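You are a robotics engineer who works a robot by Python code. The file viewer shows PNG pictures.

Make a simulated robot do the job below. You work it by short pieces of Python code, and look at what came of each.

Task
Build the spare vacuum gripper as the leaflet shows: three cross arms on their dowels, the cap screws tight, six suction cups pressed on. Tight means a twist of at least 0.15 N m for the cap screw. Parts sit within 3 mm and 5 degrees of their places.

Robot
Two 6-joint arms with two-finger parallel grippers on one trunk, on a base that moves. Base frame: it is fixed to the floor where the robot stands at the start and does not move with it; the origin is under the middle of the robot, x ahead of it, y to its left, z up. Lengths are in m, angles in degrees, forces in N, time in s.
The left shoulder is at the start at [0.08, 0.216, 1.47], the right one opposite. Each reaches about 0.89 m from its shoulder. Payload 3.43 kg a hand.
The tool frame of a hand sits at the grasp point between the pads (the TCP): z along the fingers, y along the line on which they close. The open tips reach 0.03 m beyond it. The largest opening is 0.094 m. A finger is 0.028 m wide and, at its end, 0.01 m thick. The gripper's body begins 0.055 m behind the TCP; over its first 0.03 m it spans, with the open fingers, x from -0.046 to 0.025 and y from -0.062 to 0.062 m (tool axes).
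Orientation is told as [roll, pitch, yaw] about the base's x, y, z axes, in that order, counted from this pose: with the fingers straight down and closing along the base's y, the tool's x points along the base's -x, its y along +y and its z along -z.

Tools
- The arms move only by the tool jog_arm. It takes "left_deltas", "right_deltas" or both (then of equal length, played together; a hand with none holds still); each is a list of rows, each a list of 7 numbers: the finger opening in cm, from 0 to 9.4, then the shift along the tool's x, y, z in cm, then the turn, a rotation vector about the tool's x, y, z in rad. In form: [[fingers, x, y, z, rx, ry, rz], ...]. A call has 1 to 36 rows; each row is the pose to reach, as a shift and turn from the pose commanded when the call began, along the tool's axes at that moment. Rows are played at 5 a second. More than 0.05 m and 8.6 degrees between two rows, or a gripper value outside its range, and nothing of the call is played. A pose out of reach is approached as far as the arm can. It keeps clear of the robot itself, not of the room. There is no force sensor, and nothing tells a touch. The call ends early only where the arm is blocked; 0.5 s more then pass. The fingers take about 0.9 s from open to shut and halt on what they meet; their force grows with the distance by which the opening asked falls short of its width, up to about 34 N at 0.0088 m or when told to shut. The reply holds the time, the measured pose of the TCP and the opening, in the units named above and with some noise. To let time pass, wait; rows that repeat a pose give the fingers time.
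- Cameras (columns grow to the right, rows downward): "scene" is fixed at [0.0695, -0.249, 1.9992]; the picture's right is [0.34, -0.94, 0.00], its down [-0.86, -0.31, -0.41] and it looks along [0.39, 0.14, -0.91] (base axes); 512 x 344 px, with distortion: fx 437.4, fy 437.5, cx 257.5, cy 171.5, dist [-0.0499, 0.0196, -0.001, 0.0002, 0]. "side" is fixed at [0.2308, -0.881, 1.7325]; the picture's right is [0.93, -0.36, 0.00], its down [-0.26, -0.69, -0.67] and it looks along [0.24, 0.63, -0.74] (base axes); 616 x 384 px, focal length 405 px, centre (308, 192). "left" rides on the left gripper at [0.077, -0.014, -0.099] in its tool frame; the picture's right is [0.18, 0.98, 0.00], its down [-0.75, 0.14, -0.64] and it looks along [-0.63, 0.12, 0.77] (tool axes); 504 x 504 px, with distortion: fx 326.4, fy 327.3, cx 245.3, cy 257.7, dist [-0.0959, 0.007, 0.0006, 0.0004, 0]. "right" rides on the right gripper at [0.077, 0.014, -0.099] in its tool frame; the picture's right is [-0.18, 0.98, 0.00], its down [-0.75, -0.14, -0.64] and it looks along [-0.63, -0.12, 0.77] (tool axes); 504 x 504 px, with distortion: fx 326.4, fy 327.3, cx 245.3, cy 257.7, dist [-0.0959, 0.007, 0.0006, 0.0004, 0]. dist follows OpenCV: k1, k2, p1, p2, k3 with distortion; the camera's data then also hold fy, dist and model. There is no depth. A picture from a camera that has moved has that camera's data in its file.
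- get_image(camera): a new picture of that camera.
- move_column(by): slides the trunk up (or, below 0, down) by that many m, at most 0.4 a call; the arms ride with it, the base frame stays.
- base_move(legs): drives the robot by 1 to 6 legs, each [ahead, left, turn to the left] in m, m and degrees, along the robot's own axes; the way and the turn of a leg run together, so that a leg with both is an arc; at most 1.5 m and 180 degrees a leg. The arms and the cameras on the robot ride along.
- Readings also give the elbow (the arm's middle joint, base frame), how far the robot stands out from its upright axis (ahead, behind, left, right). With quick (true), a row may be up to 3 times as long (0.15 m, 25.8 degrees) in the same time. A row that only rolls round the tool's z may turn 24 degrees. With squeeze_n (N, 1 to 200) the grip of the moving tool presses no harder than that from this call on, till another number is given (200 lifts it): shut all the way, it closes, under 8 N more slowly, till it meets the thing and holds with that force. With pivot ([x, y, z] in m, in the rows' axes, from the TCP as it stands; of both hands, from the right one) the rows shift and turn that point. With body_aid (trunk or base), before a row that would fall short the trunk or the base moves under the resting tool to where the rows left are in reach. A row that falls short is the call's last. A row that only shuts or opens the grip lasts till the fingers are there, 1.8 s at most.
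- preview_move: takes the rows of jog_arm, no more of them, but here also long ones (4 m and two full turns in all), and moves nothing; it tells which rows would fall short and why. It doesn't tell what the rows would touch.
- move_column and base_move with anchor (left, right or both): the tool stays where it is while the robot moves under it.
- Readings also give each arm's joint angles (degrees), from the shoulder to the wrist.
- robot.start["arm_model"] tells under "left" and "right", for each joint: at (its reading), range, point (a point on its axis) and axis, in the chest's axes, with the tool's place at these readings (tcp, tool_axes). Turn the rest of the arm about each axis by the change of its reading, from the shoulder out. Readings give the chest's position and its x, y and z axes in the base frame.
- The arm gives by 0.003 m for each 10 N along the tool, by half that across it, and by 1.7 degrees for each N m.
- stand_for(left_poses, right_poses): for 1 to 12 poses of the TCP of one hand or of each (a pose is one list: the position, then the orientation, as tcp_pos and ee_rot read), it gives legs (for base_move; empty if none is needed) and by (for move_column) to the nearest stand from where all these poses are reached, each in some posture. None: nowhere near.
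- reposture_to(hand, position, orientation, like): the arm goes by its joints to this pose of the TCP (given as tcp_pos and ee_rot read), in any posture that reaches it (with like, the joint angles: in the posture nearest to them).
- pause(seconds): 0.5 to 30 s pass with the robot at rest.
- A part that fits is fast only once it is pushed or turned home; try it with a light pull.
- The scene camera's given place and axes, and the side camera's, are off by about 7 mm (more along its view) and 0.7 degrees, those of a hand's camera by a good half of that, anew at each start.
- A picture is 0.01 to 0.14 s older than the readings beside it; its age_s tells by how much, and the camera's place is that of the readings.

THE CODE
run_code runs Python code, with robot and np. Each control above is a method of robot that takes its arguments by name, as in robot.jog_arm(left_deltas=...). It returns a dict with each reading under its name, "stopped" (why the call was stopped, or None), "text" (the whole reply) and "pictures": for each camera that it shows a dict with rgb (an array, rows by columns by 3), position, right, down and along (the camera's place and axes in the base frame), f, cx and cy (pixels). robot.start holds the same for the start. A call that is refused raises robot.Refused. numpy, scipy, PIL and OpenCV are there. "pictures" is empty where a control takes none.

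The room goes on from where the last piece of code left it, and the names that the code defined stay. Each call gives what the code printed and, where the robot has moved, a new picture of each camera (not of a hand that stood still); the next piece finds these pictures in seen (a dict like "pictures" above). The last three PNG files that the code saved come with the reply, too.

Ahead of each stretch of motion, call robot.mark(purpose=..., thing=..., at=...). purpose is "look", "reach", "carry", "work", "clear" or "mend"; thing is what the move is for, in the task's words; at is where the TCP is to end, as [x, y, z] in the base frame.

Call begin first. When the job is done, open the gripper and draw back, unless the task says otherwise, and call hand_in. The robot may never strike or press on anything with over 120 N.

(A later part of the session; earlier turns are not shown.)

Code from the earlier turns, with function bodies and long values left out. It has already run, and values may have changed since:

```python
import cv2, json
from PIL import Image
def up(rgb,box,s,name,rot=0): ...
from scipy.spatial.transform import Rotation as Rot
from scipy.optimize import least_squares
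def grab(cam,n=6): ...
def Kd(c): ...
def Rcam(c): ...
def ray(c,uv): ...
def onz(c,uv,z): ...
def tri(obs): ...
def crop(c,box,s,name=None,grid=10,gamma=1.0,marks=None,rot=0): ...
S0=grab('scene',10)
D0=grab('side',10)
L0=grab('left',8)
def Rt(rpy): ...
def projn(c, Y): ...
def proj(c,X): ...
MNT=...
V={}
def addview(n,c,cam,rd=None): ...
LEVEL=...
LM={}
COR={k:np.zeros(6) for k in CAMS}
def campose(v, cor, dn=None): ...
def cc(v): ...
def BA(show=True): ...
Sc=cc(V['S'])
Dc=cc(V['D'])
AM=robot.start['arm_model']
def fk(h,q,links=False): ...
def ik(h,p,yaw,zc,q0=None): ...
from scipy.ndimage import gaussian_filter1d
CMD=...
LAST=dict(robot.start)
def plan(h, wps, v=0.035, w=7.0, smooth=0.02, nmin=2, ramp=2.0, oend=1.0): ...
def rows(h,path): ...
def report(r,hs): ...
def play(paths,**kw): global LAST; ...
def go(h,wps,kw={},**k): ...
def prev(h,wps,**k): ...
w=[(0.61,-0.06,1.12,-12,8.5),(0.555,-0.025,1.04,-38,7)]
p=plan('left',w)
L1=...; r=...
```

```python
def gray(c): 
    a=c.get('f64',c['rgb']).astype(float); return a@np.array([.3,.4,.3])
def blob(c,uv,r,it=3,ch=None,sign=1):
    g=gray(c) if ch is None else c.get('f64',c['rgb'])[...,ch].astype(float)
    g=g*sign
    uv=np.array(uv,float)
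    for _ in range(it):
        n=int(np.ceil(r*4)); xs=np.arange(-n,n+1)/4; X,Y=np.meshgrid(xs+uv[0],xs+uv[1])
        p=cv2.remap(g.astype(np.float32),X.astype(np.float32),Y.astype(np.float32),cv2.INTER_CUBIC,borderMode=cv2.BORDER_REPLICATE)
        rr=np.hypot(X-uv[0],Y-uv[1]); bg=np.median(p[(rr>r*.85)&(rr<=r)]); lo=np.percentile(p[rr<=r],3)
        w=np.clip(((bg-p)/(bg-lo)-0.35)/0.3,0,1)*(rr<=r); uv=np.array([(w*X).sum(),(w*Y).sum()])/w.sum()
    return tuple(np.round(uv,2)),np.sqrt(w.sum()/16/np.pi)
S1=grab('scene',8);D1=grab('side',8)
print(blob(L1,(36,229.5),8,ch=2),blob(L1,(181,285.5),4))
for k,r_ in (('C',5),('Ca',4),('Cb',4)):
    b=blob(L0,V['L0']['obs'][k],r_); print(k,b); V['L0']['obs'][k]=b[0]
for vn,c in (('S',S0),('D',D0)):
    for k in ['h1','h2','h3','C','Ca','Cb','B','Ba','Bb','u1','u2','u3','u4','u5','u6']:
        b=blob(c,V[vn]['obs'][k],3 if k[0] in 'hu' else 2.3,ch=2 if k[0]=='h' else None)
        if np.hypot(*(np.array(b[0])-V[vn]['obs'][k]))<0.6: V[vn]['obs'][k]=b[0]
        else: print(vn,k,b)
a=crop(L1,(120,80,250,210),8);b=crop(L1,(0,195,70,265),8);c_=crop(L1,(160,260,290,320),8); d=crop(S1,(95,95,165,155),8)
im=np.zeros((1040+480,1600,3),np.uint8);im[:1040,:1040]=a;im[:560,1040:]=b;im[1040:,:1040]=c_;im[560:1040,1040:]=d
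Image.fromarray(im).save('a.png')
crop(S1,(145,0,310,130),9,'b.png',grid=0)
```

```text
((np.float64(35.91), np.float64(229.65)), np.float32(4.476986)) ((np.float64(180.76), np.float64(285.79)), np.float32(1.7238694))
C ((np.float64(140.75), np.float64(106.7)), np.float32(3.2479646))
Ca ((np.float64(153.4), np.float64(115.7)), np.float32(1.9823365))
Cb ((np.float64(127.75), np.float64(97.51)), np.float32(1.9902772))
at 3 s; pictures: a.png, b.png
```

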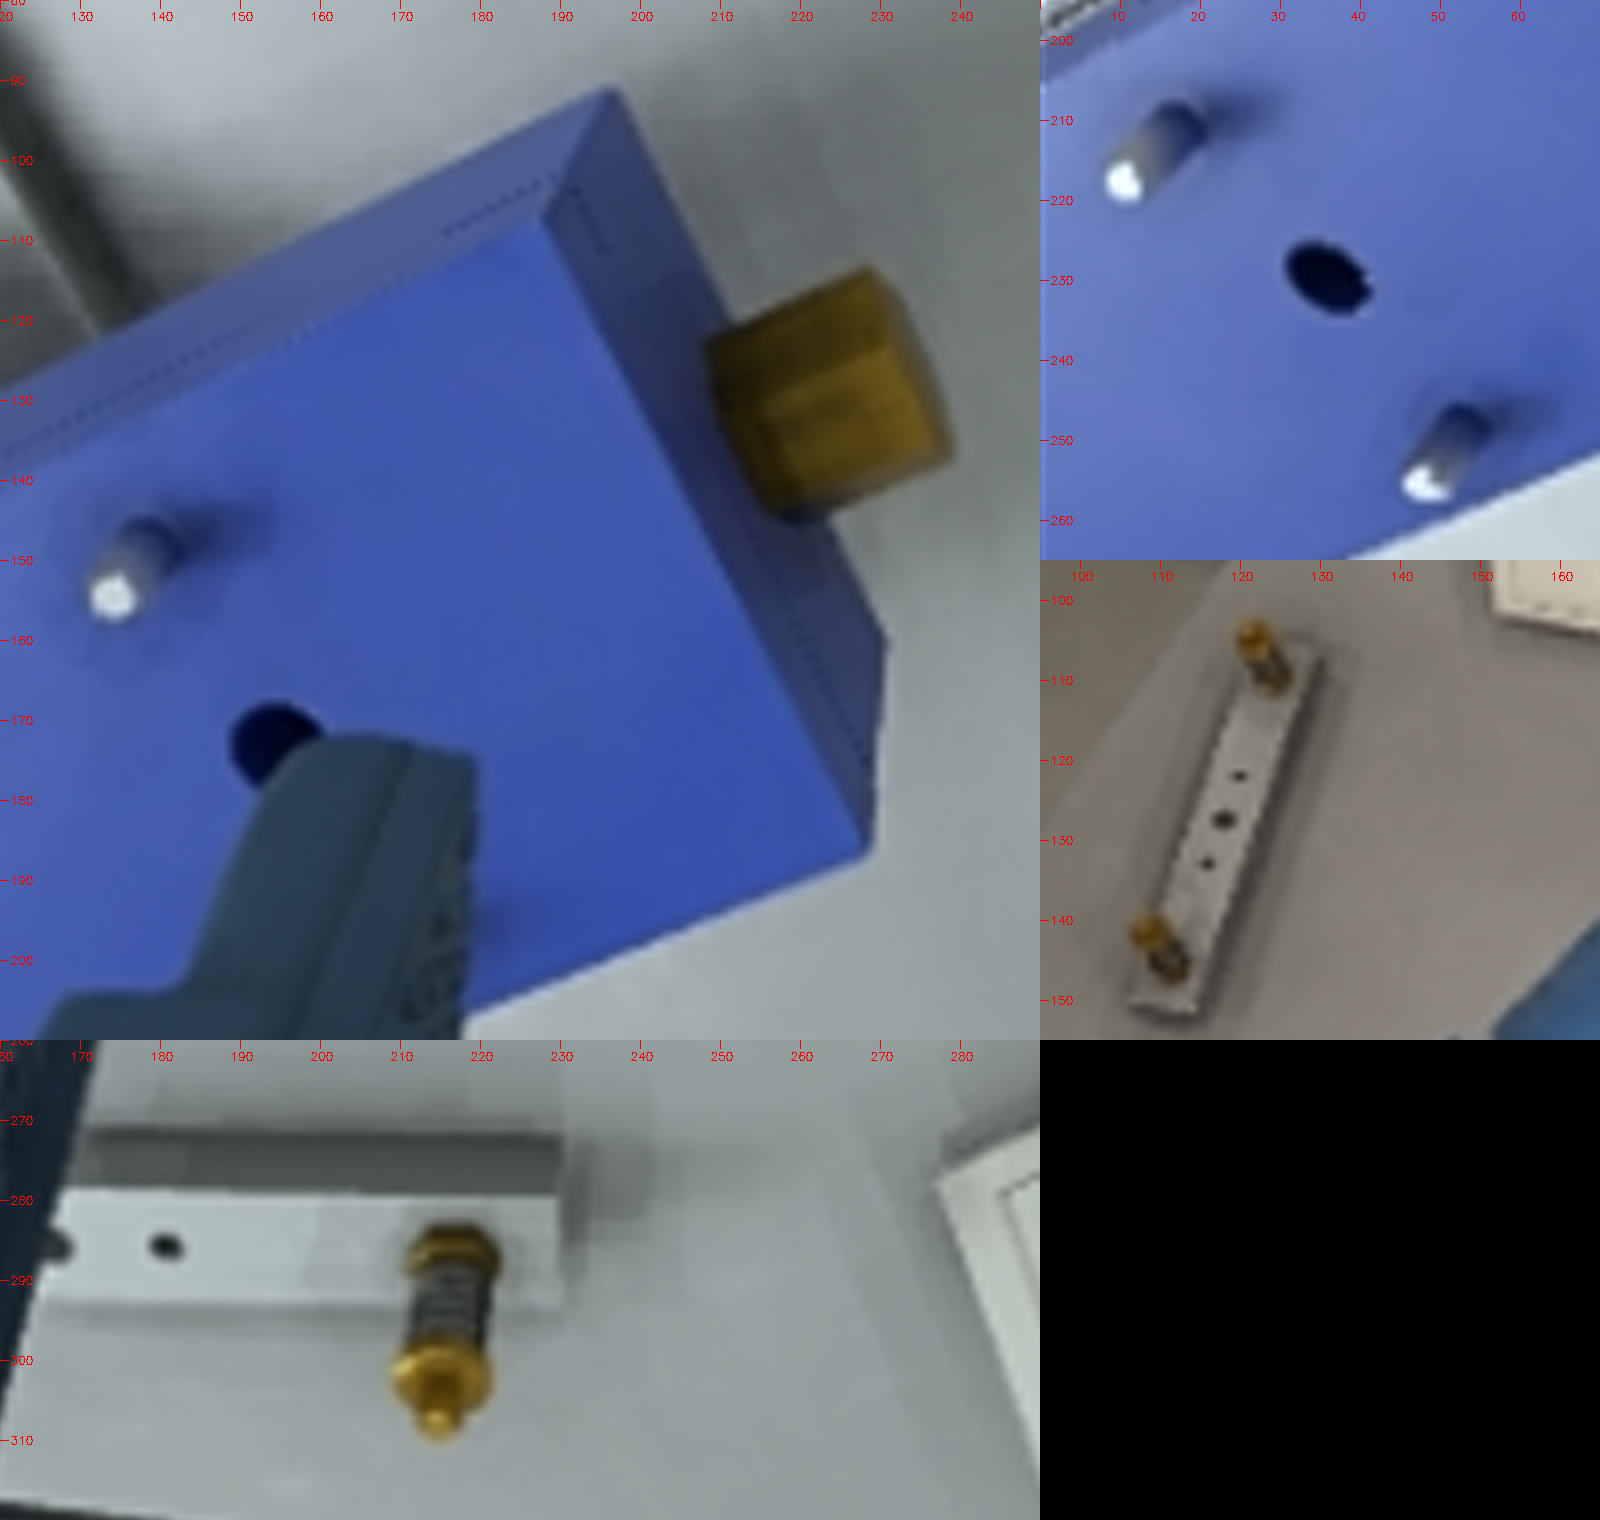

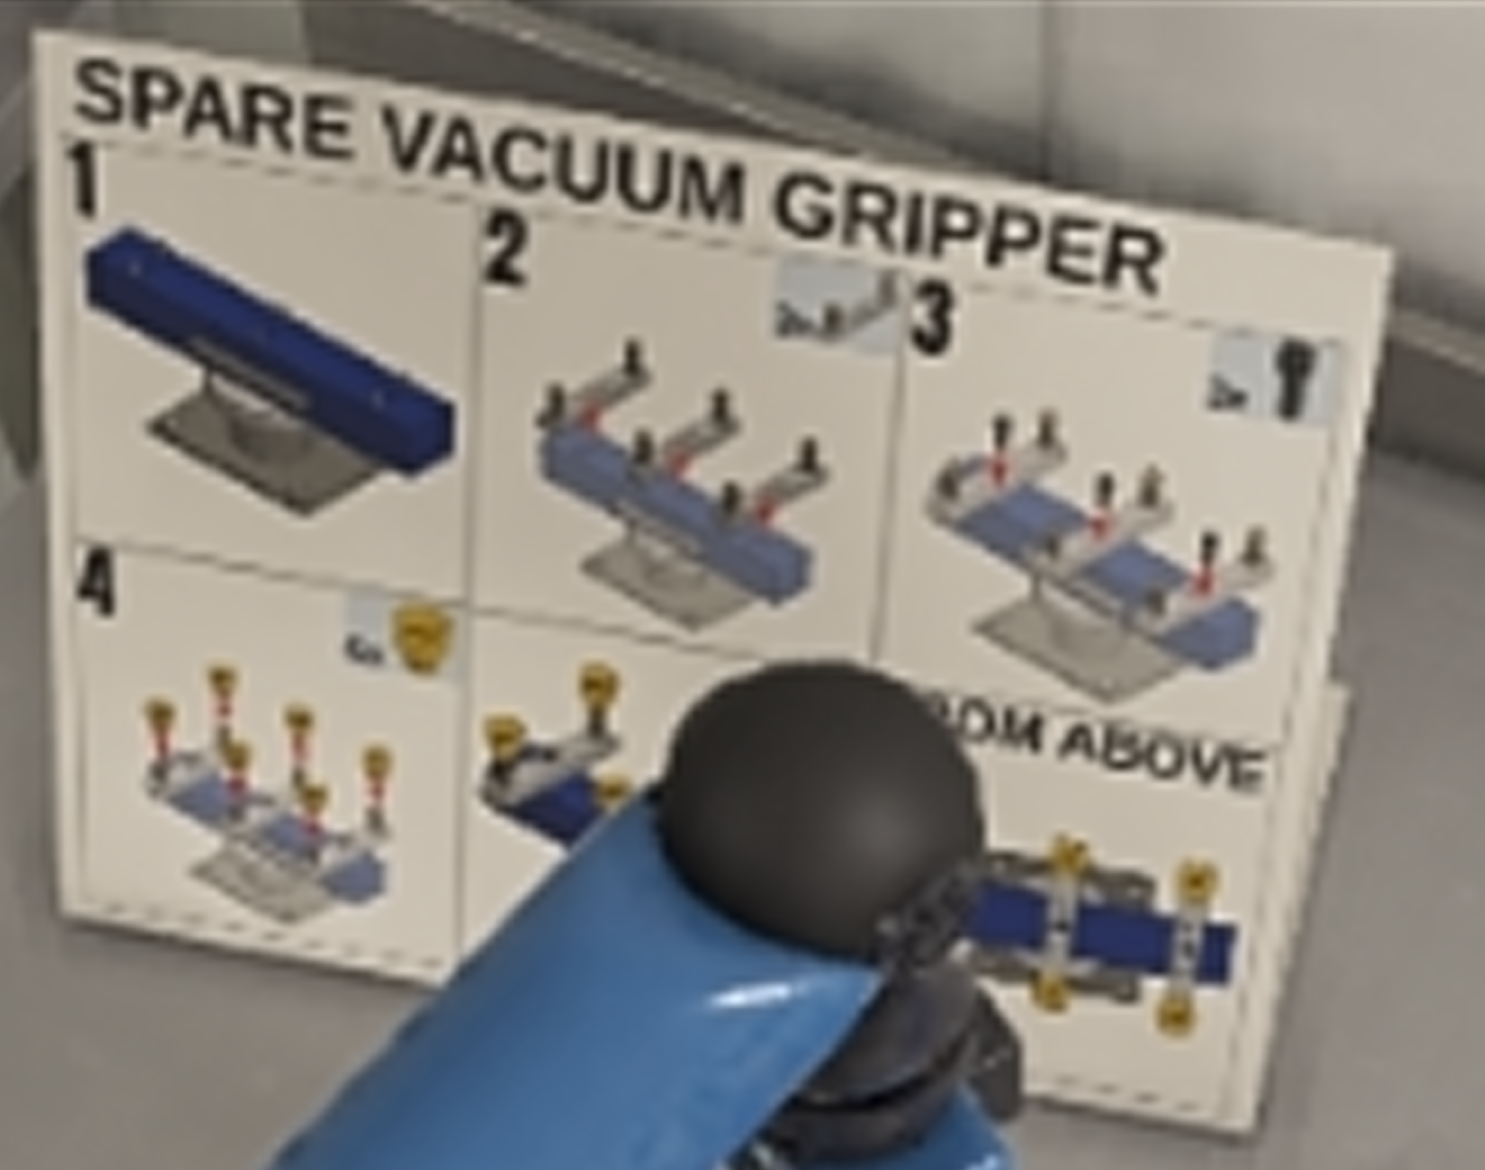

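```python
SIGP=0.0003; SIGR=np.radians(0.06)
V['L1']['obs']={'h2':(35.91,229.65),'h1':(154.6,173.2),'Ca':(180.76,285.79),'C':(166.0,285.7),'c1':(229,186.7),'leaf':(277,277.3),'Cp1':(214.8,307.7)}
V['L0']['obs'].update(Cp1=(178,145.5),Cp2=(85,81));V['S']['obs'].update(Cp1=(304.2,134),Cp2=(335.7,163.6));V['D']['obs'].update(Cp1=(373.1,170),Cp2=(372.2,202.3))
for k,uv in dict(A=(118.1,127.4),Aa=(119.9,122),Ab=(115.9,132.9)).items(): V['S']['obs'][k]=blob(S1,uv,2.3)[0]
V['D']['obs']['A']=blob(D0,(269.5,93),2.3)[0]
V['L1']['tool']={(.014,-.035,.03):(179.5,174.3)}
rep=BA(show=['h1','h2','h3','A','B','Ba','Bb','C','Cp1','Cp2','leaf'])
def hover(h,name,r,n=6):
    c=grab(h,n); v=addview(name,c,h,r); return c
B_=LM['B'];d=LM['Ba']-LM['Bb'];yawB=np.degrees(np.arctan2(d[1],d[0]))-180; print(yawB)
r=go('left',[(0.495,0.055,1.0,-68,5.5),(B_[0],B_[1],0.925,yawB,4.5)])
L2=hover('left','L2',r)
crop(L2,(0,0,504,400),3,'a.png',grid=20,marks=proj(cc(V['L2']),[LM[k] for k in LM]))
```

```text
cost 17.1 n 107
scene [ 9.82  0.26 -6.78] [-0.34  0.17  0.5 ] sd [4.4  4.28 4.24] [0.23 0.21 0.16]
side [-0.9  -7.52  5.33] [ 0.11 -0.07 -0.1 ] sd [3.42 2.94 4.04] [0.19 0.17 0.2 ]
left [ 1.64 -4.02  1.37] [-0.25  0.4   0.16] sd [0.68 0.69 0.84] [0.15 0.21 0.15]
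right [ 2.31  0.28 -0.75] [-0.01 -0.16  0.26] sd [0.86 0.91 1.05] [0.3  0.27 0.24]
A [0.5604 0.3813 0.8519] [2.  2.6 1.4]
B [0.465  0.0942 0.8519] [1.4 1.7 1.4]
Ba [0.4642 0.113  0.8519] [1.4 1.7 1.4]
Bb [0.4655 0.0751 0.8519] [1.4 1.6 1.4]
C [ 0.6883 -0.212   0.8519] [1.1 1.2 1.4]
Cp1 [ 0.718  -0.1559  0.8863] [1.1 1.1 1.6]
Cp2 [ 0.6581 -0.2687  0.8847] [1.1 1.2 1.6]
h1 [ 0.5356 -0.0865  0.9436] [0.6 0.7 1.1]
h2 [ 0.5282 -0.1958  0.9436] [0.8 1.2 1. ]
h3 [ 0.5203 -0.3064  0.9436] [1.2 1.2 1.1]
leaf [ 0.7456 -0.0864  0.8436] [1.2 1.1 1.9]
-87.9219922064617
left t 5.0 pos [0.4656, 0.0923, 0.9254] rot [-0.1, -0.2, -87.9] open 0.0454 | meas-cmd mm [ 0.6 -1.9  0.4] dyaw 0.02 q [-17.5, 7.6, 0.0, 91.7, 0.2, -99.3, -70.3] chest 1.4703
at 5 s; pictures: scene, left, side, a.png
```

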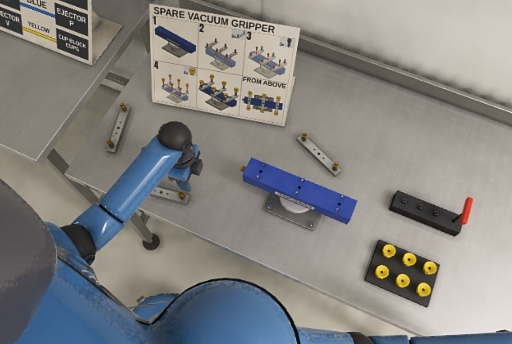

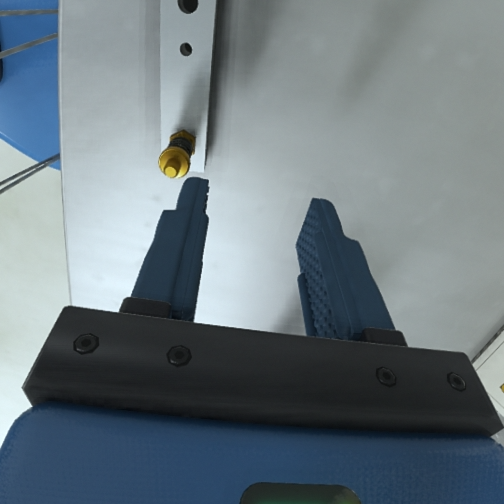

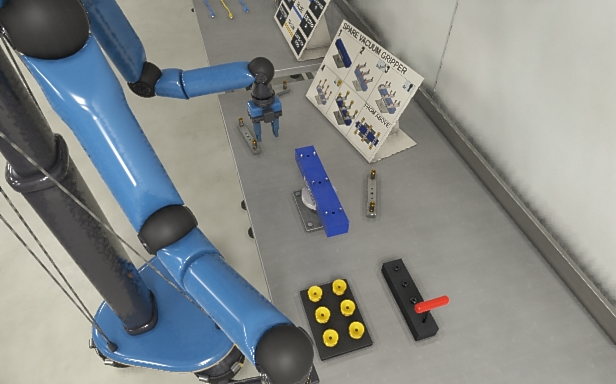

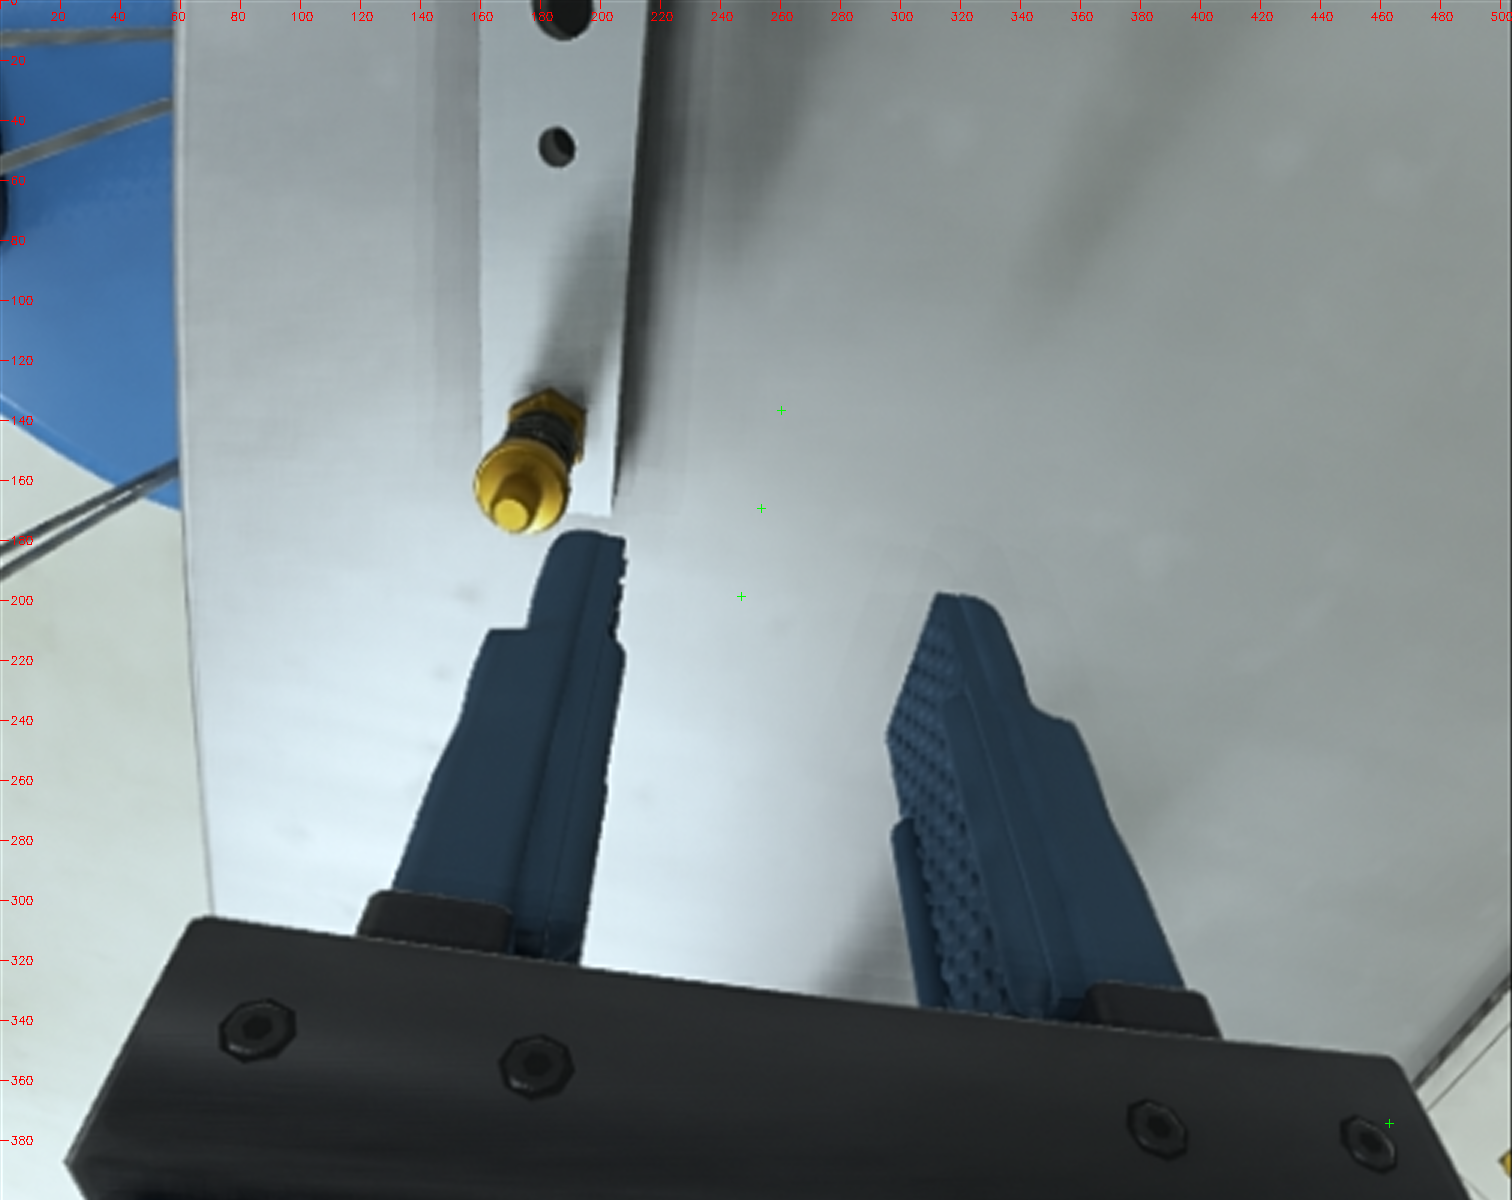

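```python
print(r['text'])
S2=grab('scene',8);D2=grab('side',8)
a=crop(S2,(130,160,230,225),8);b=crop(D2,(220,105,300,170),8)
Image.fromarray(np.hstack([a,b])).save('a.png')
df=np.abs(S2['f64']/S2['f64'].mean()-S0['f64']/S0['f64'].mean()).max(2);df2=np.abs(D2['f64']/D2['f64'].mean()-D0['f64']/D0['f64'].mean()).max(2)
im=np.zeros((384,1128));im[:344,:512]=df;im[:,512:]=df2
Image.fromarray(np.clip(im*400,0,255).astype(np.uint8)).resize((1692,576)).save('b.png')
c2=cc(V['L2'])
print(onz(c2,blob(L2,(185.7,48.7),10)[0],.8519),onz(c2,(187,3),.8519),onz(c2,(169.5,171.3),.8855))
for uv in [(159.7,10),(160.5,130),(215,10),(206.5,140),(203.7,171)]: print(uv,onz(c2,uv,.8519))
```

```text
clock: 5.0
left_tcp_pos: [0.4656, 0.0923, 0.9254]
left_ee_rot: [-0.1, -0.2, -87.9]
left_opening: 0.0454
left_joint angles: [-17.5, 7.6, 0.0, 91.7, 0.2, -99.3, -70.3]
left_elbow: [0.1603, 0.1855, 1.1163]
right_tcp_pos: [0.2717, -0.6922, 1.0]
right_ee_rot: [0.0, 0.1, 0.0]
right_opening: 0.094
right_joint angles: [68.1, 26.9, 0.0, 77.1, 0.0, -104.0, -68.1]
right_elbow: [0.1548, -0.3986, 1.1641]
left joints allow a turn about the tool's z of: [100.0, -240.0]
trunk travel left (down, up): [-0.801, 0.039]
robot x, y, heading: [-0.0003, 0.0018, 0.1]
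stands out: [0.514, 0.332, 0.304, 0.755]
chest position: [-0.0002, 0.0011, 1.4703]
chest axes: [[1.0, 0.0, -0.0001], [0.0, 1.0, 0.0001], [0.0001, -0.0001, 1.0]]
[0.4205 0.146  0.8519] [0.4188 0.1643 0.8519] [0.4239 0.1    0.8855]
(159.7, 10) [0.4074 0.1594 0.8519]
(160.5, 130) [0.4121 0.1054 0.8519]
(215, 10) [0.4312 0.1641 0.8519]
(206.5, 140) [0.4366 0.1051 0.8519]
(203.7, 171) [0.4377 0.0871 0.8519]
at 5 s; pictures: a.png, b.png
```

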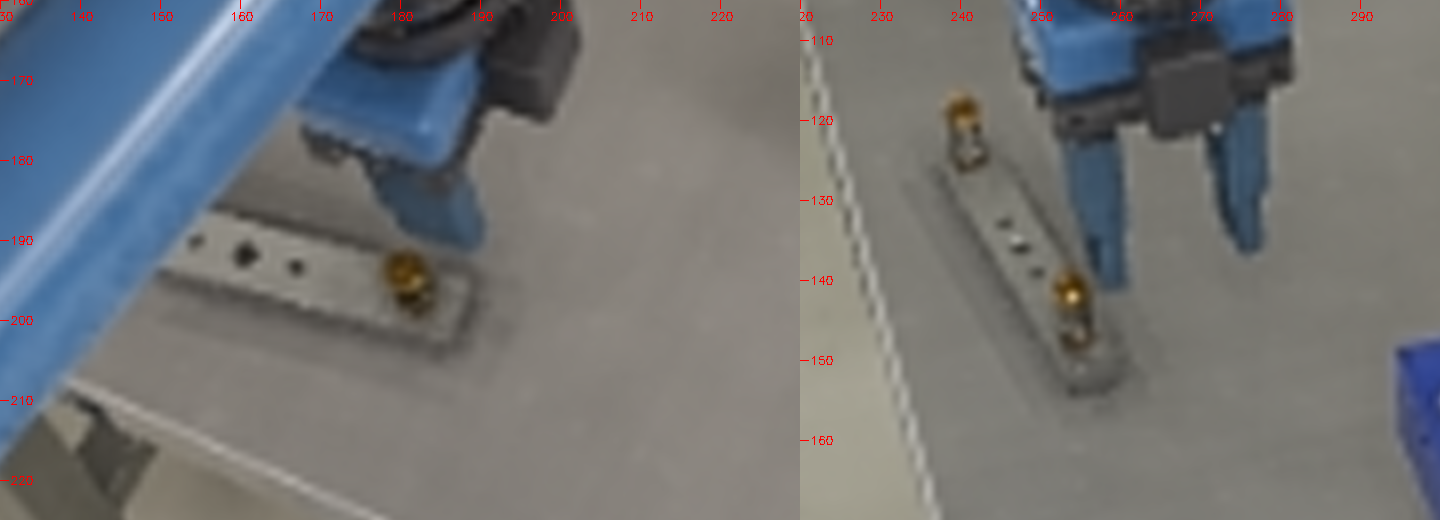

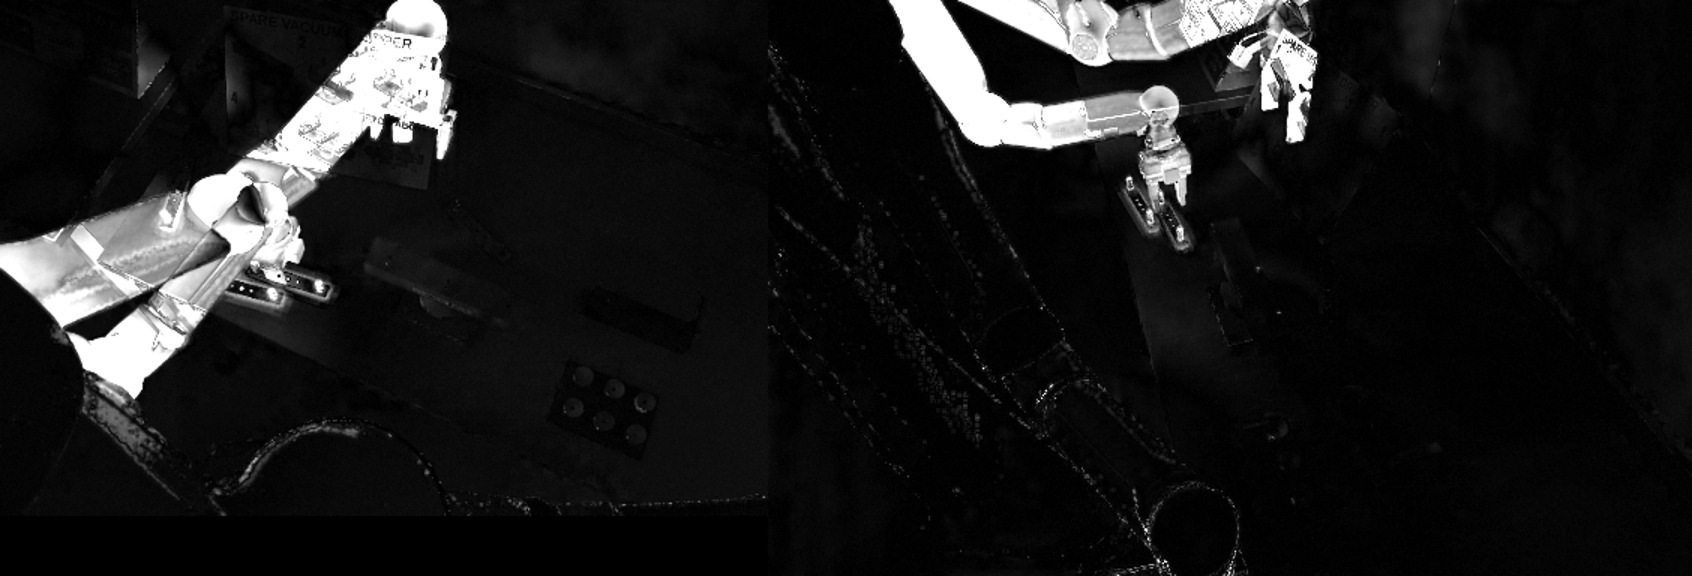

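```python
def mnt(c,r,h):
    R=Rt(r[h+'_ee_rot']); print('mount',R.T@(c['position']-r[h+'_tcp_pos']),np.round(np.degrees(Rot.from_matrix((Rcam(c)@R)@MNT[h][1].T).as_rotvec()),2))
mnt(L2,r,'left'); mnt(r['pictures']['left'],r,'left') if 'left' in r['pictures'] else print('nopic')
V['S']['obs'].update(B2=blob(S2,(160.8,191.8),2.5)[0],B2a=blob(S2,(154.4,190.2),2.2)[0],B2b=blob(S2,(167,193.4),2.3)[0],B2p2=(180.8,193.7))
V['D']['obs'].update(B2a=blob(D2,(245.6,132.9),2)[0],B2b=blob(D2,(249.6,139),2)[0],B2p2=(254,139.3))
V['L2']['obs']={'B2b':blob(L2,(185.7,48.7),10)[0],'B2p2':(169.5,171.3)}
LEVEL[1]+=['B2','B2a','B2b']
robot.mark(purpose='mend',thing='cross arm',at=[0.419,0.165,0.915])
r=go('left',[(0.442,0.135,0.928,-86.5,4.5),(0.419,0.165,0.915,-85.5,4.5)],v=0.03)
L3=hover('left','L3',r); mnt(L3,r,'left')
crop(L3,(100,0,400,340),4,'a.png',grid=20)
```

```text
mount [ 0.0769 -0.0139 -0.0994] [-0.13 -0.2   0.23]
nopic
left t 6.5 pos [0.4196, 0.1637, 0.9151] rot [-0.2, 0.0, -85.3] open 0.0454 | meas-cmd mm [ 0.6 -1.3  0.1] dyaw 0.2 q [-8.5, -2.0, 0.0, 101.3, 0.0, -99.5, -76.9] chest 1.4703
mount [ 0.0774 -0.0144 -0.1   ] [-0.24 -0.05  0.05]
at 6 s; pictures: scene, left, side, a.png
```

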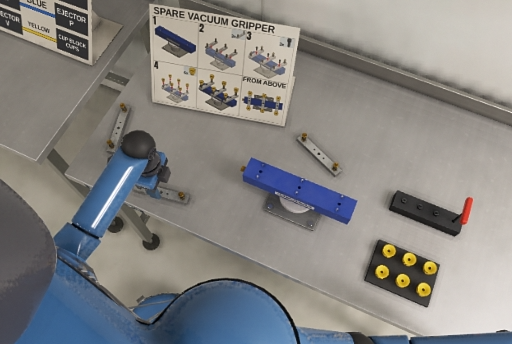

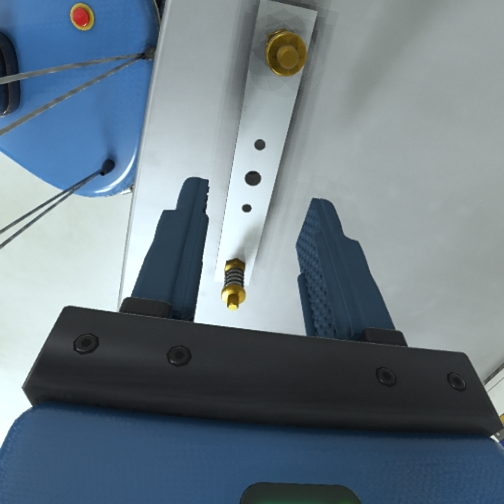

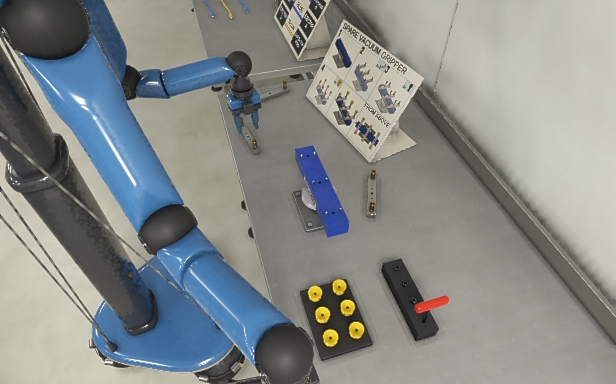

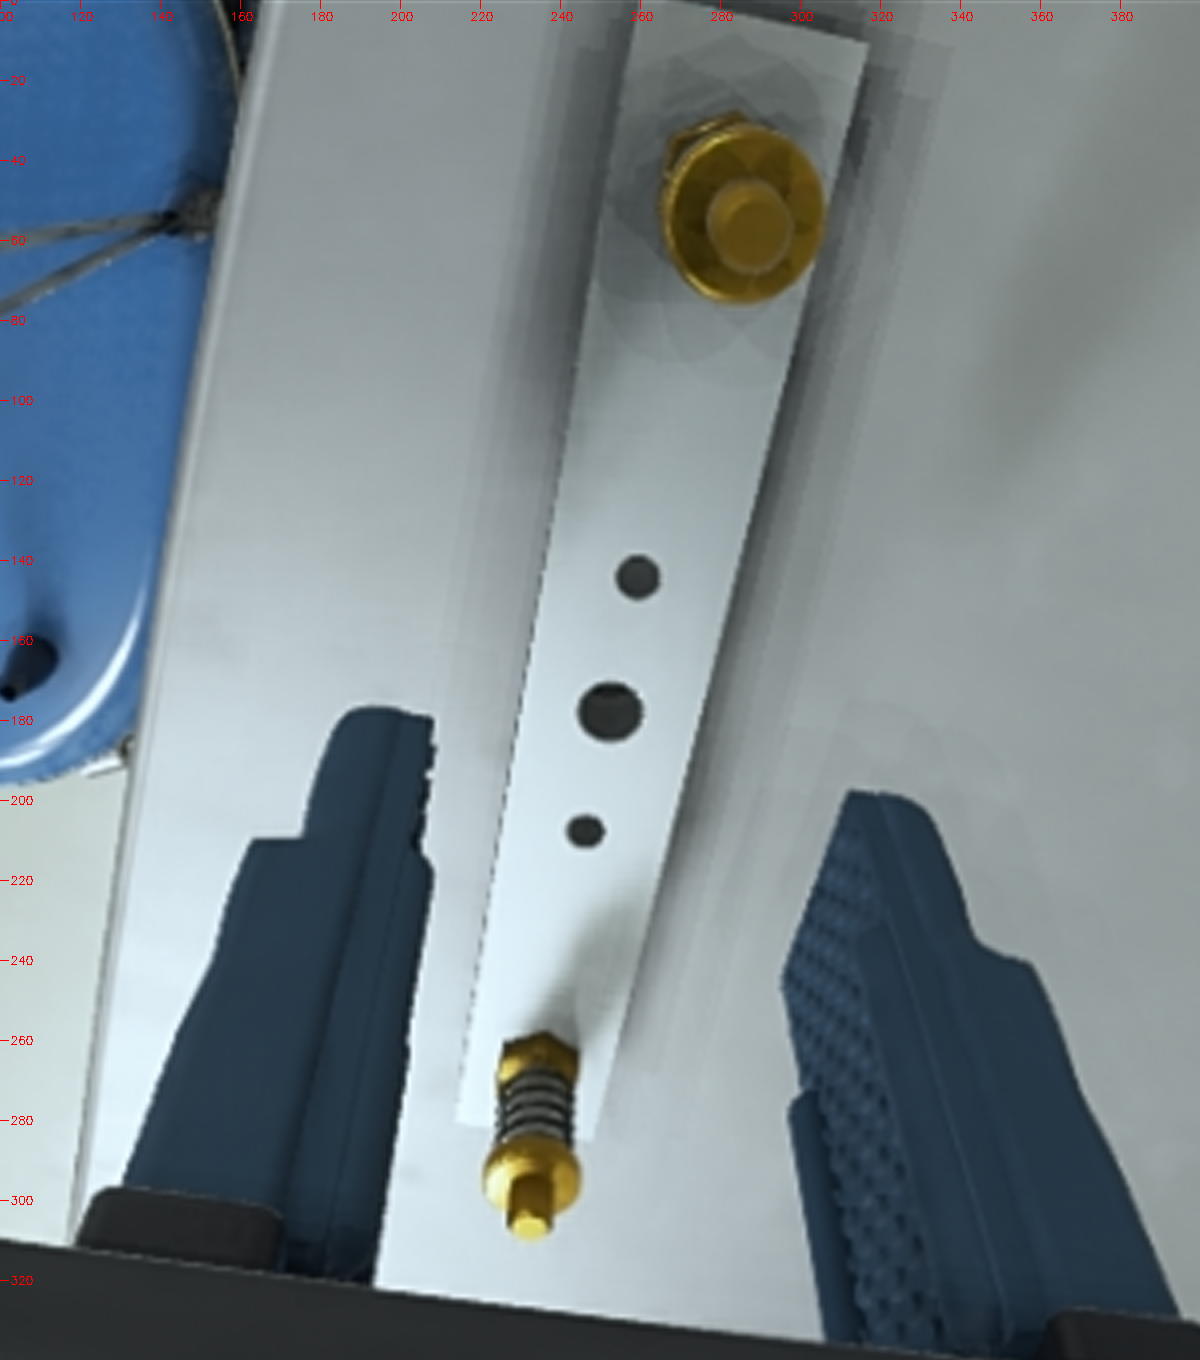

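```python
V['L3']['obs']={'B2':blob(L3,(252.6,177.8),12)[0],'B2a':blob(L3,(259.6,144.3),9)[0],'B2b':blob(L3,(246.4,207.7),8)[0],'B2p2':(232.4,306.3),'B2e':(248.3,285)}
V['L2']['obs']['B2e']=(203.7,171.3)
LEVEL[1]+=['B2e']
rep=BA(show=['h1','h2','h3','B2','B2a','B2b','B2p2','B2e','C','Cp1','leaf'])
for n in ['L0','L1','L2','L3']: print(n,np.round(V[n]['dn'][:3]*1000,2),np.round(np.degrees(V[n]['dn'][3:]),2))
c1_=cc(V['L1']);zt=LM['C'][2]
top=onz(c1_,(200,279.2),zt)
for z in np.arange(.838,.848,.001): print(round(z,3),proj(c1_,[top[0],top[1],z]))
c3=cc(V['L3']);print(onz(c3,(287.3,57),LM['B2p2'][2]))
for k,rad in (('B2',12),('B2a',9),('B2b',8)):
    b=blob(L3,V['L3']['obs'][k],rad); X=onz(c3,b[0],zt); v=X-c3['position'];dd=np.linalg.norm(v)
    e=np.array([proj(c3,X+[.001,0,0])[0]-proj(c3,X)[0],proj(c3,X+[0,.001,0])[0]-proj(c3,X)[0]]); print(k,X,'dia mm',2*b[1]/np.sqrt(abs(np.linalg.det(e))))
```

```text
cost 24.7 n 126
scene [  9.06   2.78 -12.48] [-0.44 -0.03  0.5 ] sd [4.27 4.17 3.27] [0.23 0.19 0.12]
side [-2.11 -4.79  3.45] [ 0.18 -0.23 -0.01] sd [3.22 2.64 3.65] [0.17 0.15 0.16]
left [ 1.8  -3.96  1.28] [-0.22  0.48  0.22] sd [0.62 0.68 0.8 ] [0.14 0.2  0.14]
right [ 2.19  0.48 -0.68] [-0.02 -0.09  0.25] sd [0.85 0.88 1.04] [0.29 0.26 0.24]
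B2 [0.418  0.165  0.8514] [0.4 0.6 1.1]
B2a [0.4163 0.1837 0.8514] [0.5 0.6 1.1]
B2b [0.42   0.1461 0.8514] [0.4 0.5 1.1]
B2e [0.4373 0.0867 0.8514] [0.4 0.7 1.1]
B2p2 [0.4238 0.1005 0.8861] [0.4 0.7 1. ]
C [ 0.6888 -0.213   0.8514] [0.9 1.1 1.1]
Cp1 [ 0.7186 -0.1567  0.8858] [1.  1.  1.4]
h1 [ 0.5358 -0.0873  0.9429] [0.6 0.6 1. ]
h2 [ 0.5284 -0.197   0.9429] [0.7 1.  1. ]
h3 [ 0.5208 -0.3068  0.9429] [1.2 1.2 1. ]
leaf [ 0.7465 -0.0872  0.8426] [1.1 1.  1.7]
L0 [ 0.03 -0.13 -0.03] [-0.03  0.   -0.02]
L1 [ 0.06  0.04 -0.01] [ 0.01 -0.01  0.02]
L2 [-0.11  0.17 -0.06] [0.01 0.01 0.01]
L3 [ 0.01 -0.08  0.13] [-0.01 -0.01 -0.01]
0.838 [[201.2209 271.7546]]
0.839 [[201.1316 272.2981]]
0.84 [[201.042  272.8437]]
0.841 [[200.9521 273.3913]]
0.842 [[200.8619 273.941 ]]
0.843 [[200.7714 274.4928]]
0.844 [[200.6805 275.0466]]
0.845 [[200.5894 275.6025]]
0.846 [[200.4979 276.1604]]
0.847 [[200.4061 276.7205]]
0.848 [[200.314  277.2827]]
[0.4123 0.2285 0.8861]
B2 [0.418  0.165  0.8514] dia mm 8.680635008731059
B2a [0.4163 0.1837 0.8514] dia mm 5.60227171568915
B2b [0.4197 0.146  0.8514] dia mm 5.393335867788191
at 6 s; pictures: none, as the robot has not moved
```

```python
Sc=cc(V['S']);Dc=cc(V['D'])
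print(tri([(Sc,(453.9,236.2)),(Dc,(415.4,340.7))]),tri([(Sc,(388.4,208.8)),(Dc,(381,269.8))]),LM['k2'],LM['t4'])
print('plate',tri([(cc(V['L1']),(110,77.5)),(Sc,(262.5,208)),(Dc,(292.3,191.3))]))
c0=cc(V['L0']);top=onz(c0,(89,58.5),zt)
for z in (.8514,.841,.839,.837): print(z,proj(c0,[top[0],top[1],z]))
a=crop(L0,(75,50,115,90),18,grid=5);b=crop(L1,(200,260,240,300),18,grid=5)
Image.fromarray(np.hstack([a,b])).save('a.png')
```

```text
(array([ 0.5845, -0.6367,  0.8384]), [array([ 0. , -0.2]), array([-0.2,  0.1])]) (array([ 0.598 , -0.4476,  0.8404]), [array([-0.,  0.]), array([ 0., -0.])]) [ 0.5848 -0.6366  0.8733] [ 0.371  -0.601   0.8487]
plate (array([ 0.4754, -0.1173,  0.8442]), [array([0.5, 1.8]), array([-0.1,  0.1]), array([-0.3,  0. ])])
0.8514 [[88.9942 58.5023]]
0.841 [[92.2938 57.2043]]
0.839 [[92.9132 56.9613]]
0.837 [[93.5279 56.7205]]
at 6 s; pictures: a.png
```

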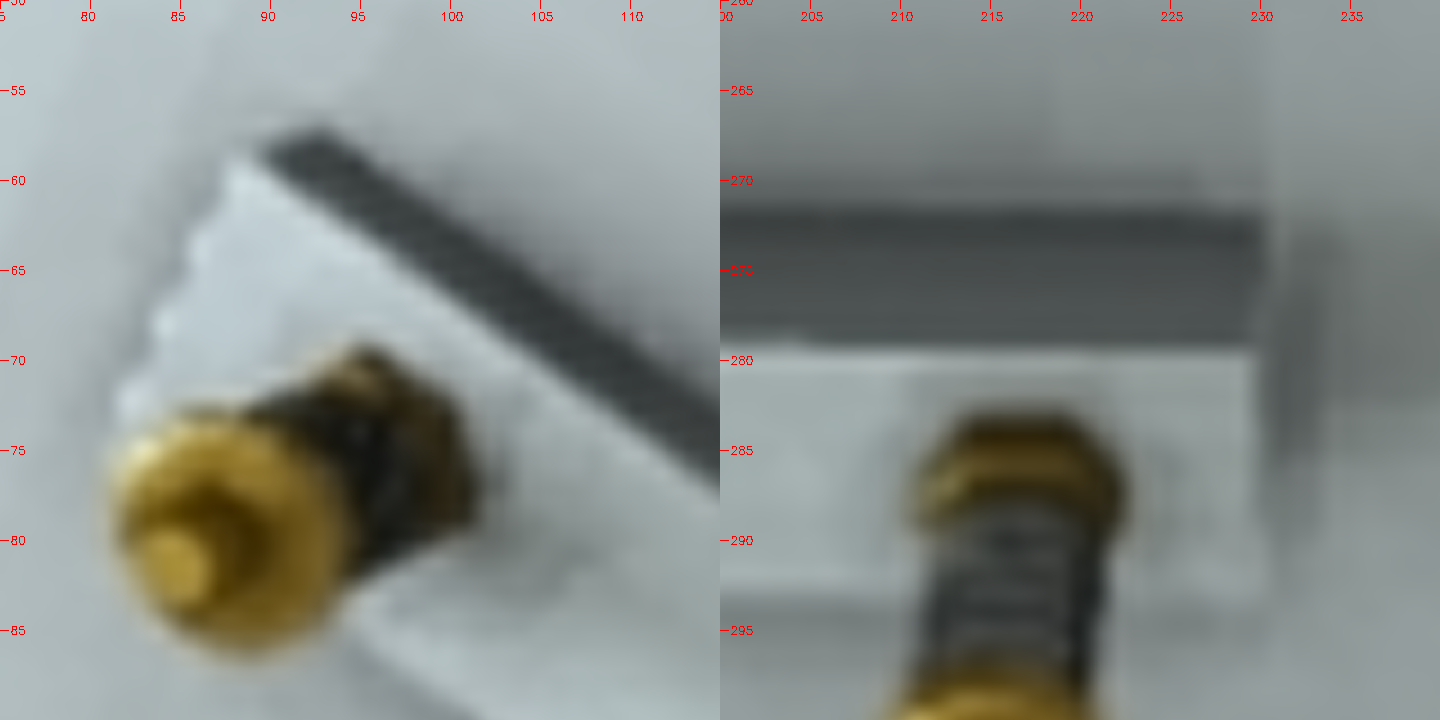

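```python
def hold(h,o,n=1,**kw):
    c=CMD[h]; return play({h:[np.r_[c['p'],c['yaw'],o]]*n},**kw)
robot.mark(purpose='reach',thing='cross arm',at=[0.418,0.165,0.871])
r=go('left',[(0.4176,0.1660,0.871,-85.0,4.0)],v=0.02)
L4=hover('left','L4',r,3)
r=hold('left',0.0)
L5=hover('left','L5',r); 
a=crop(L4,(150,0,380,340),3.5,grid=20);b=crop(L5,(150,0,380,340),3.5,grid=20)
Image.fromarray(np.hstack([a,b])).save('a.png')
```

```text
left t 7.9 pos [0.4171, 0.1642, 0.8718] rot [0.0, 0.3, -85.0] open 0.0402 | meas-cmd mm [-0.5 -1.8  0.8] dyaw 0.0 q [-8.6, -2.2, 0.0, 93.5, -0.2, -91.3, -76.4] chest 1.4703
left t 8.6 pos [0.4172, 0.1646, 0.8714] rot [0.0, 0.3, -85.0] open 0.0234 | meas-cmd mm [-0.4 -1.4  0.4] dyaw 0.0 q [-8.6, -2.2, 0.0, 93.4, -0.2, -91.3, -76.5] chest 1.4703
at 9 s; pictures: scene, left, side, a.png
```

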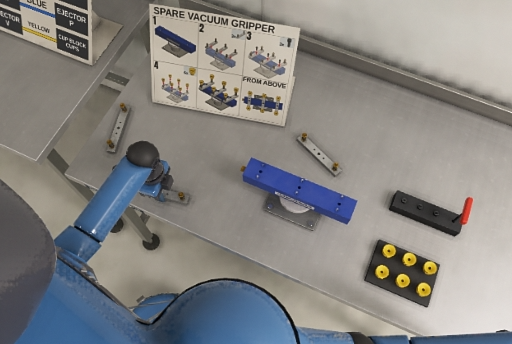

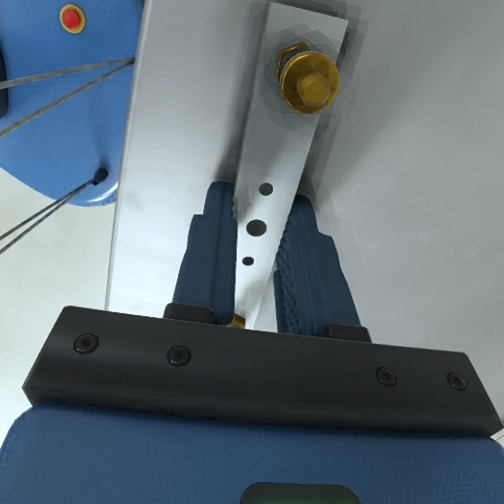

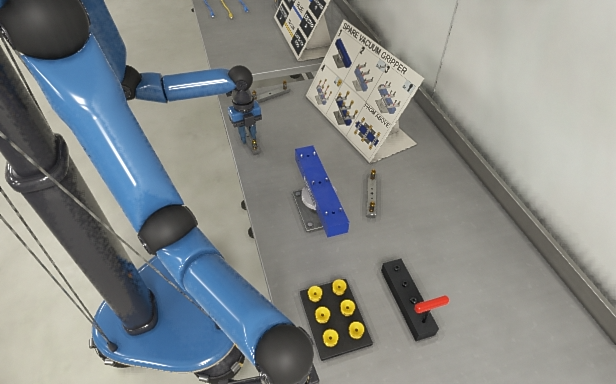

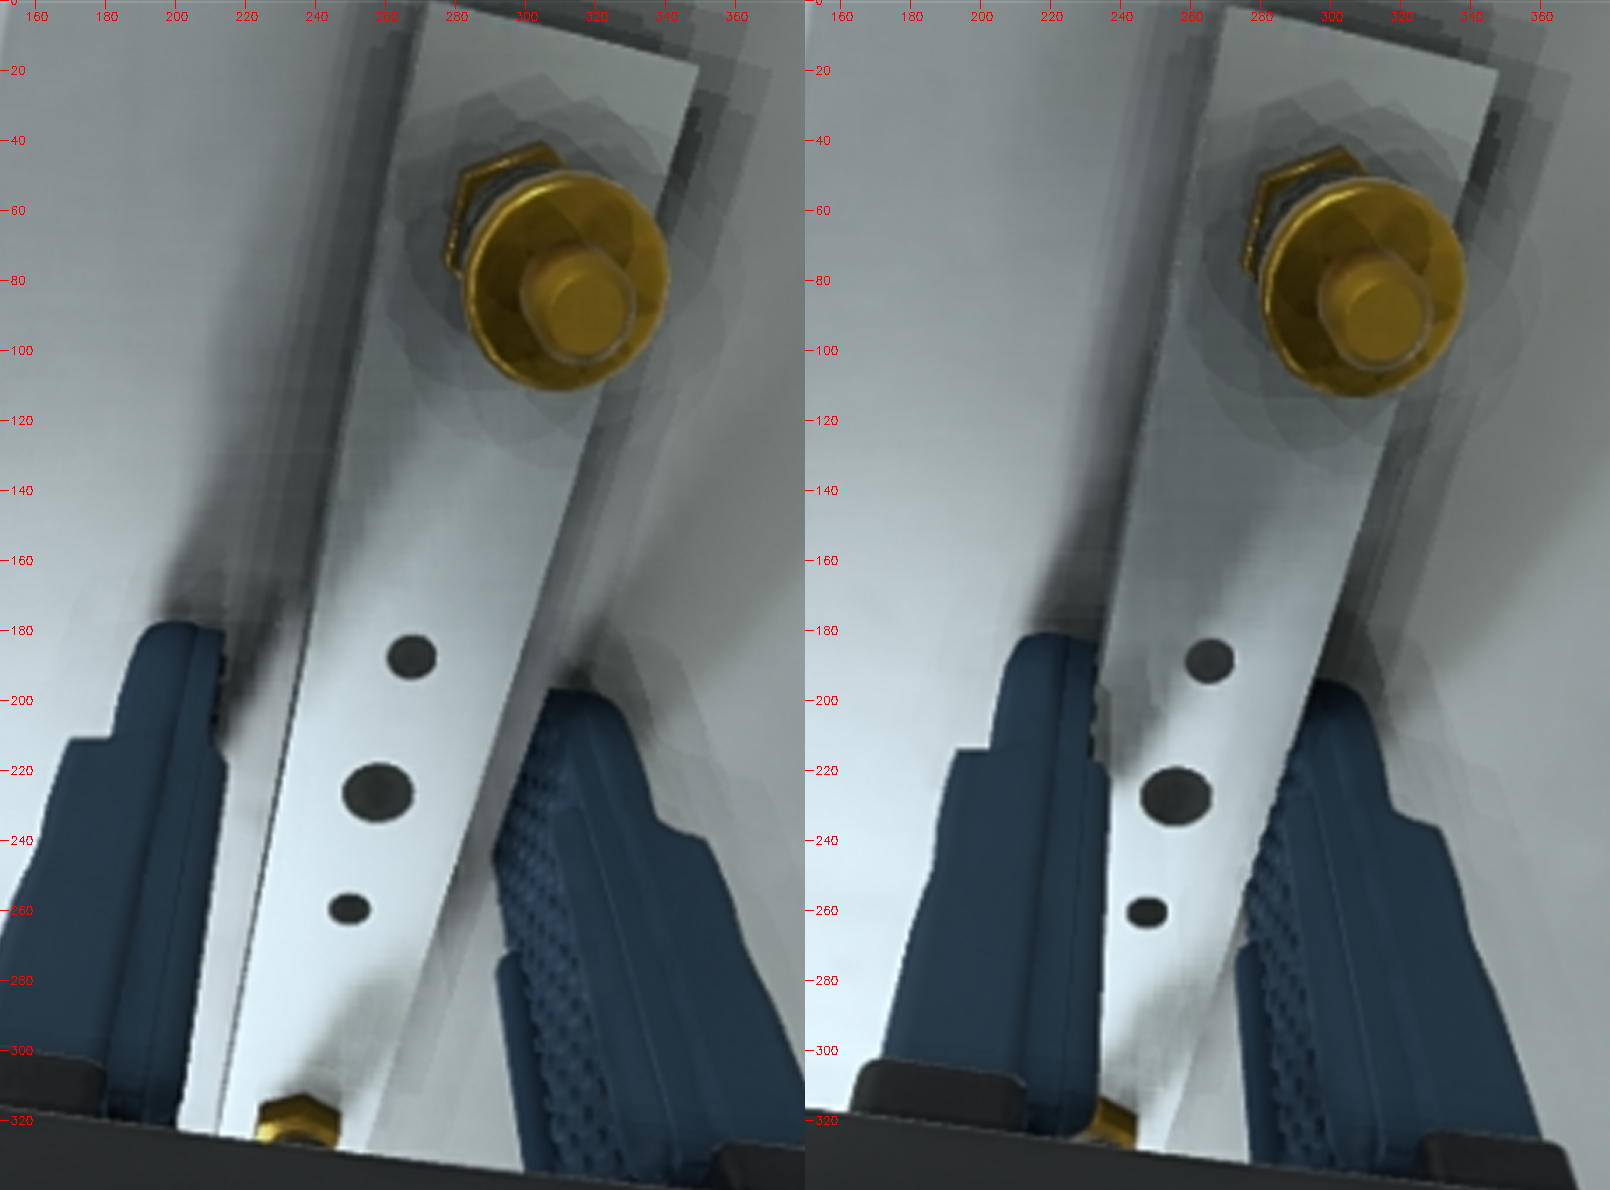

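```python
V['L4']['obs']={'B2':blob(L4,(258,226.3),15)[0],'B2a':blob(L4,(267.7,187.5),11)[0],'B2b':blob(L4,(249.8,259.6),9)[0],'B2p1':(316.3,89.3)}
V['L3']['obs']['B2p1']=(287.6,57.2)
LEVEL.append(['B2p1','B2p2','Cp1','Cp2'])
rep=BA(show=['h1','h2','h3','B2','B2a','B2b','B2p1','B2p2'])
def toolcam(h):
    m,Rm=MNT[h];cr=COR[h];c=dict(V['L0' if h=='left' else 'R0']['c']); c['position']=m+cr[:3]; c['right'],c['down'],c['along']=Rot.from_rotvec(cr[3:]).as_matrix()@Rm; return c
def inhand(h,c,zt_,seeds):
    t=toolcam(h); return [onz(t,blob(c,uv,r_)[0],zt_) for uv,r_ in seeds]
zt_=0.8714-LM['B2'][2]
seedsL=[((265.8,188.8),11),((256.2,227.5),15),((247.8,260.7),9)]
print(zt_,inhand('left',L5,zt_,seedsL))
w=[(0.42,0.162,0.925,-84,0),(0.48,0.06,0.998,-48,0),(0.531,-0.142,1.0,-4,0)]
p=plan('left',w,v=0.04); pr=robot.preview_move(left_deltas=rows('left',p)); print(pr['text'])
if 'short' not in pr['text']:
    robot.mark(purpose='carry',thing='cross arm',at=[0.528,-0.197,0.976])
    r=play({'left':p})
    L6=hover('left','L6',r); print(inhand('left',L6,zt_,seedsL))
    crop(L6,(0,0,504,400),3,'a.png',grid=20,marks=proj(cc(V['L6']),[LM[k] for k in ['h1','h2','h3','c1','c2']]))
```

```text
cost 26.9 n 137
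scene [  9.21   2.78 -12.98] [-0.45 -0.02  0.52] sd [4.27 4.15 3.23] [0.22 0.19 0.12]
side [-1.92 -4.4   3.09] [ 0.16 -0.23  0.03] sd [3.21 2.58 3.59] [0.17 0.14 0.15]
left [ 1.76 -3.98  1.44] [-0.2   0.46  0.24] sd [0.61 0.66 0.79] [0.13 0.2  0.13]
right [ 2.31  0.37 -0.73] [ 0.   -0.13  0.22] sd [0.85 0.87 1.04] [0.29 0.26 0.23]
B2 [0.4181 0.1649 0.8517] [0.4 0.6 1. ]
B2a [0.4164 0.1838 0.8517] [0.4 0.5 1. ]
B2b [0.4199 0.146  0.8517] [0.4 0.5 0.9]
B2p1 [0.4125 0.2284 0.8861] [0.5 0.5 1. ]
B2p2 [0.4238 0.1005 0.8862] [0.4 0.7 1. ]
h1 [ 0.5359 -0.0872  0.9431] [0.6 0.6 1. ]
h2 [ 0.5285 -0.1968  0.9431] [0.7 1.  0.9]
h3 [ 0.5209 -0.3065  0.9431] [1.1 1.2 1. ]
0.019651048006975813 [array([0.019 , 0.0001, 0.0197]), array([-0.0001,  0.0002,  0.0197]), array([-0.0194,  0.0002,  0.0197])]
every row is in reach
left t 12.2 pos [0.5313, -0.1425, 0.9992] rot [0.1, 0.1, -4.0] open 0.0234 | meas-cmd mm [ 0.3 -0.5 -0.8] dyaw 0.0 q [-38.4, 38.9, 0.0, 56.8, -0.1, -95.8, 34.4] chest 1.4703
[array([0.019 , 0.0002, 0.0197]), array([-0.0001,  0.0002,  0.0197]), array([-0.0193,  0.0001,  0.0197])]
at 12 s; pictures: scene, left, side, a.png
```

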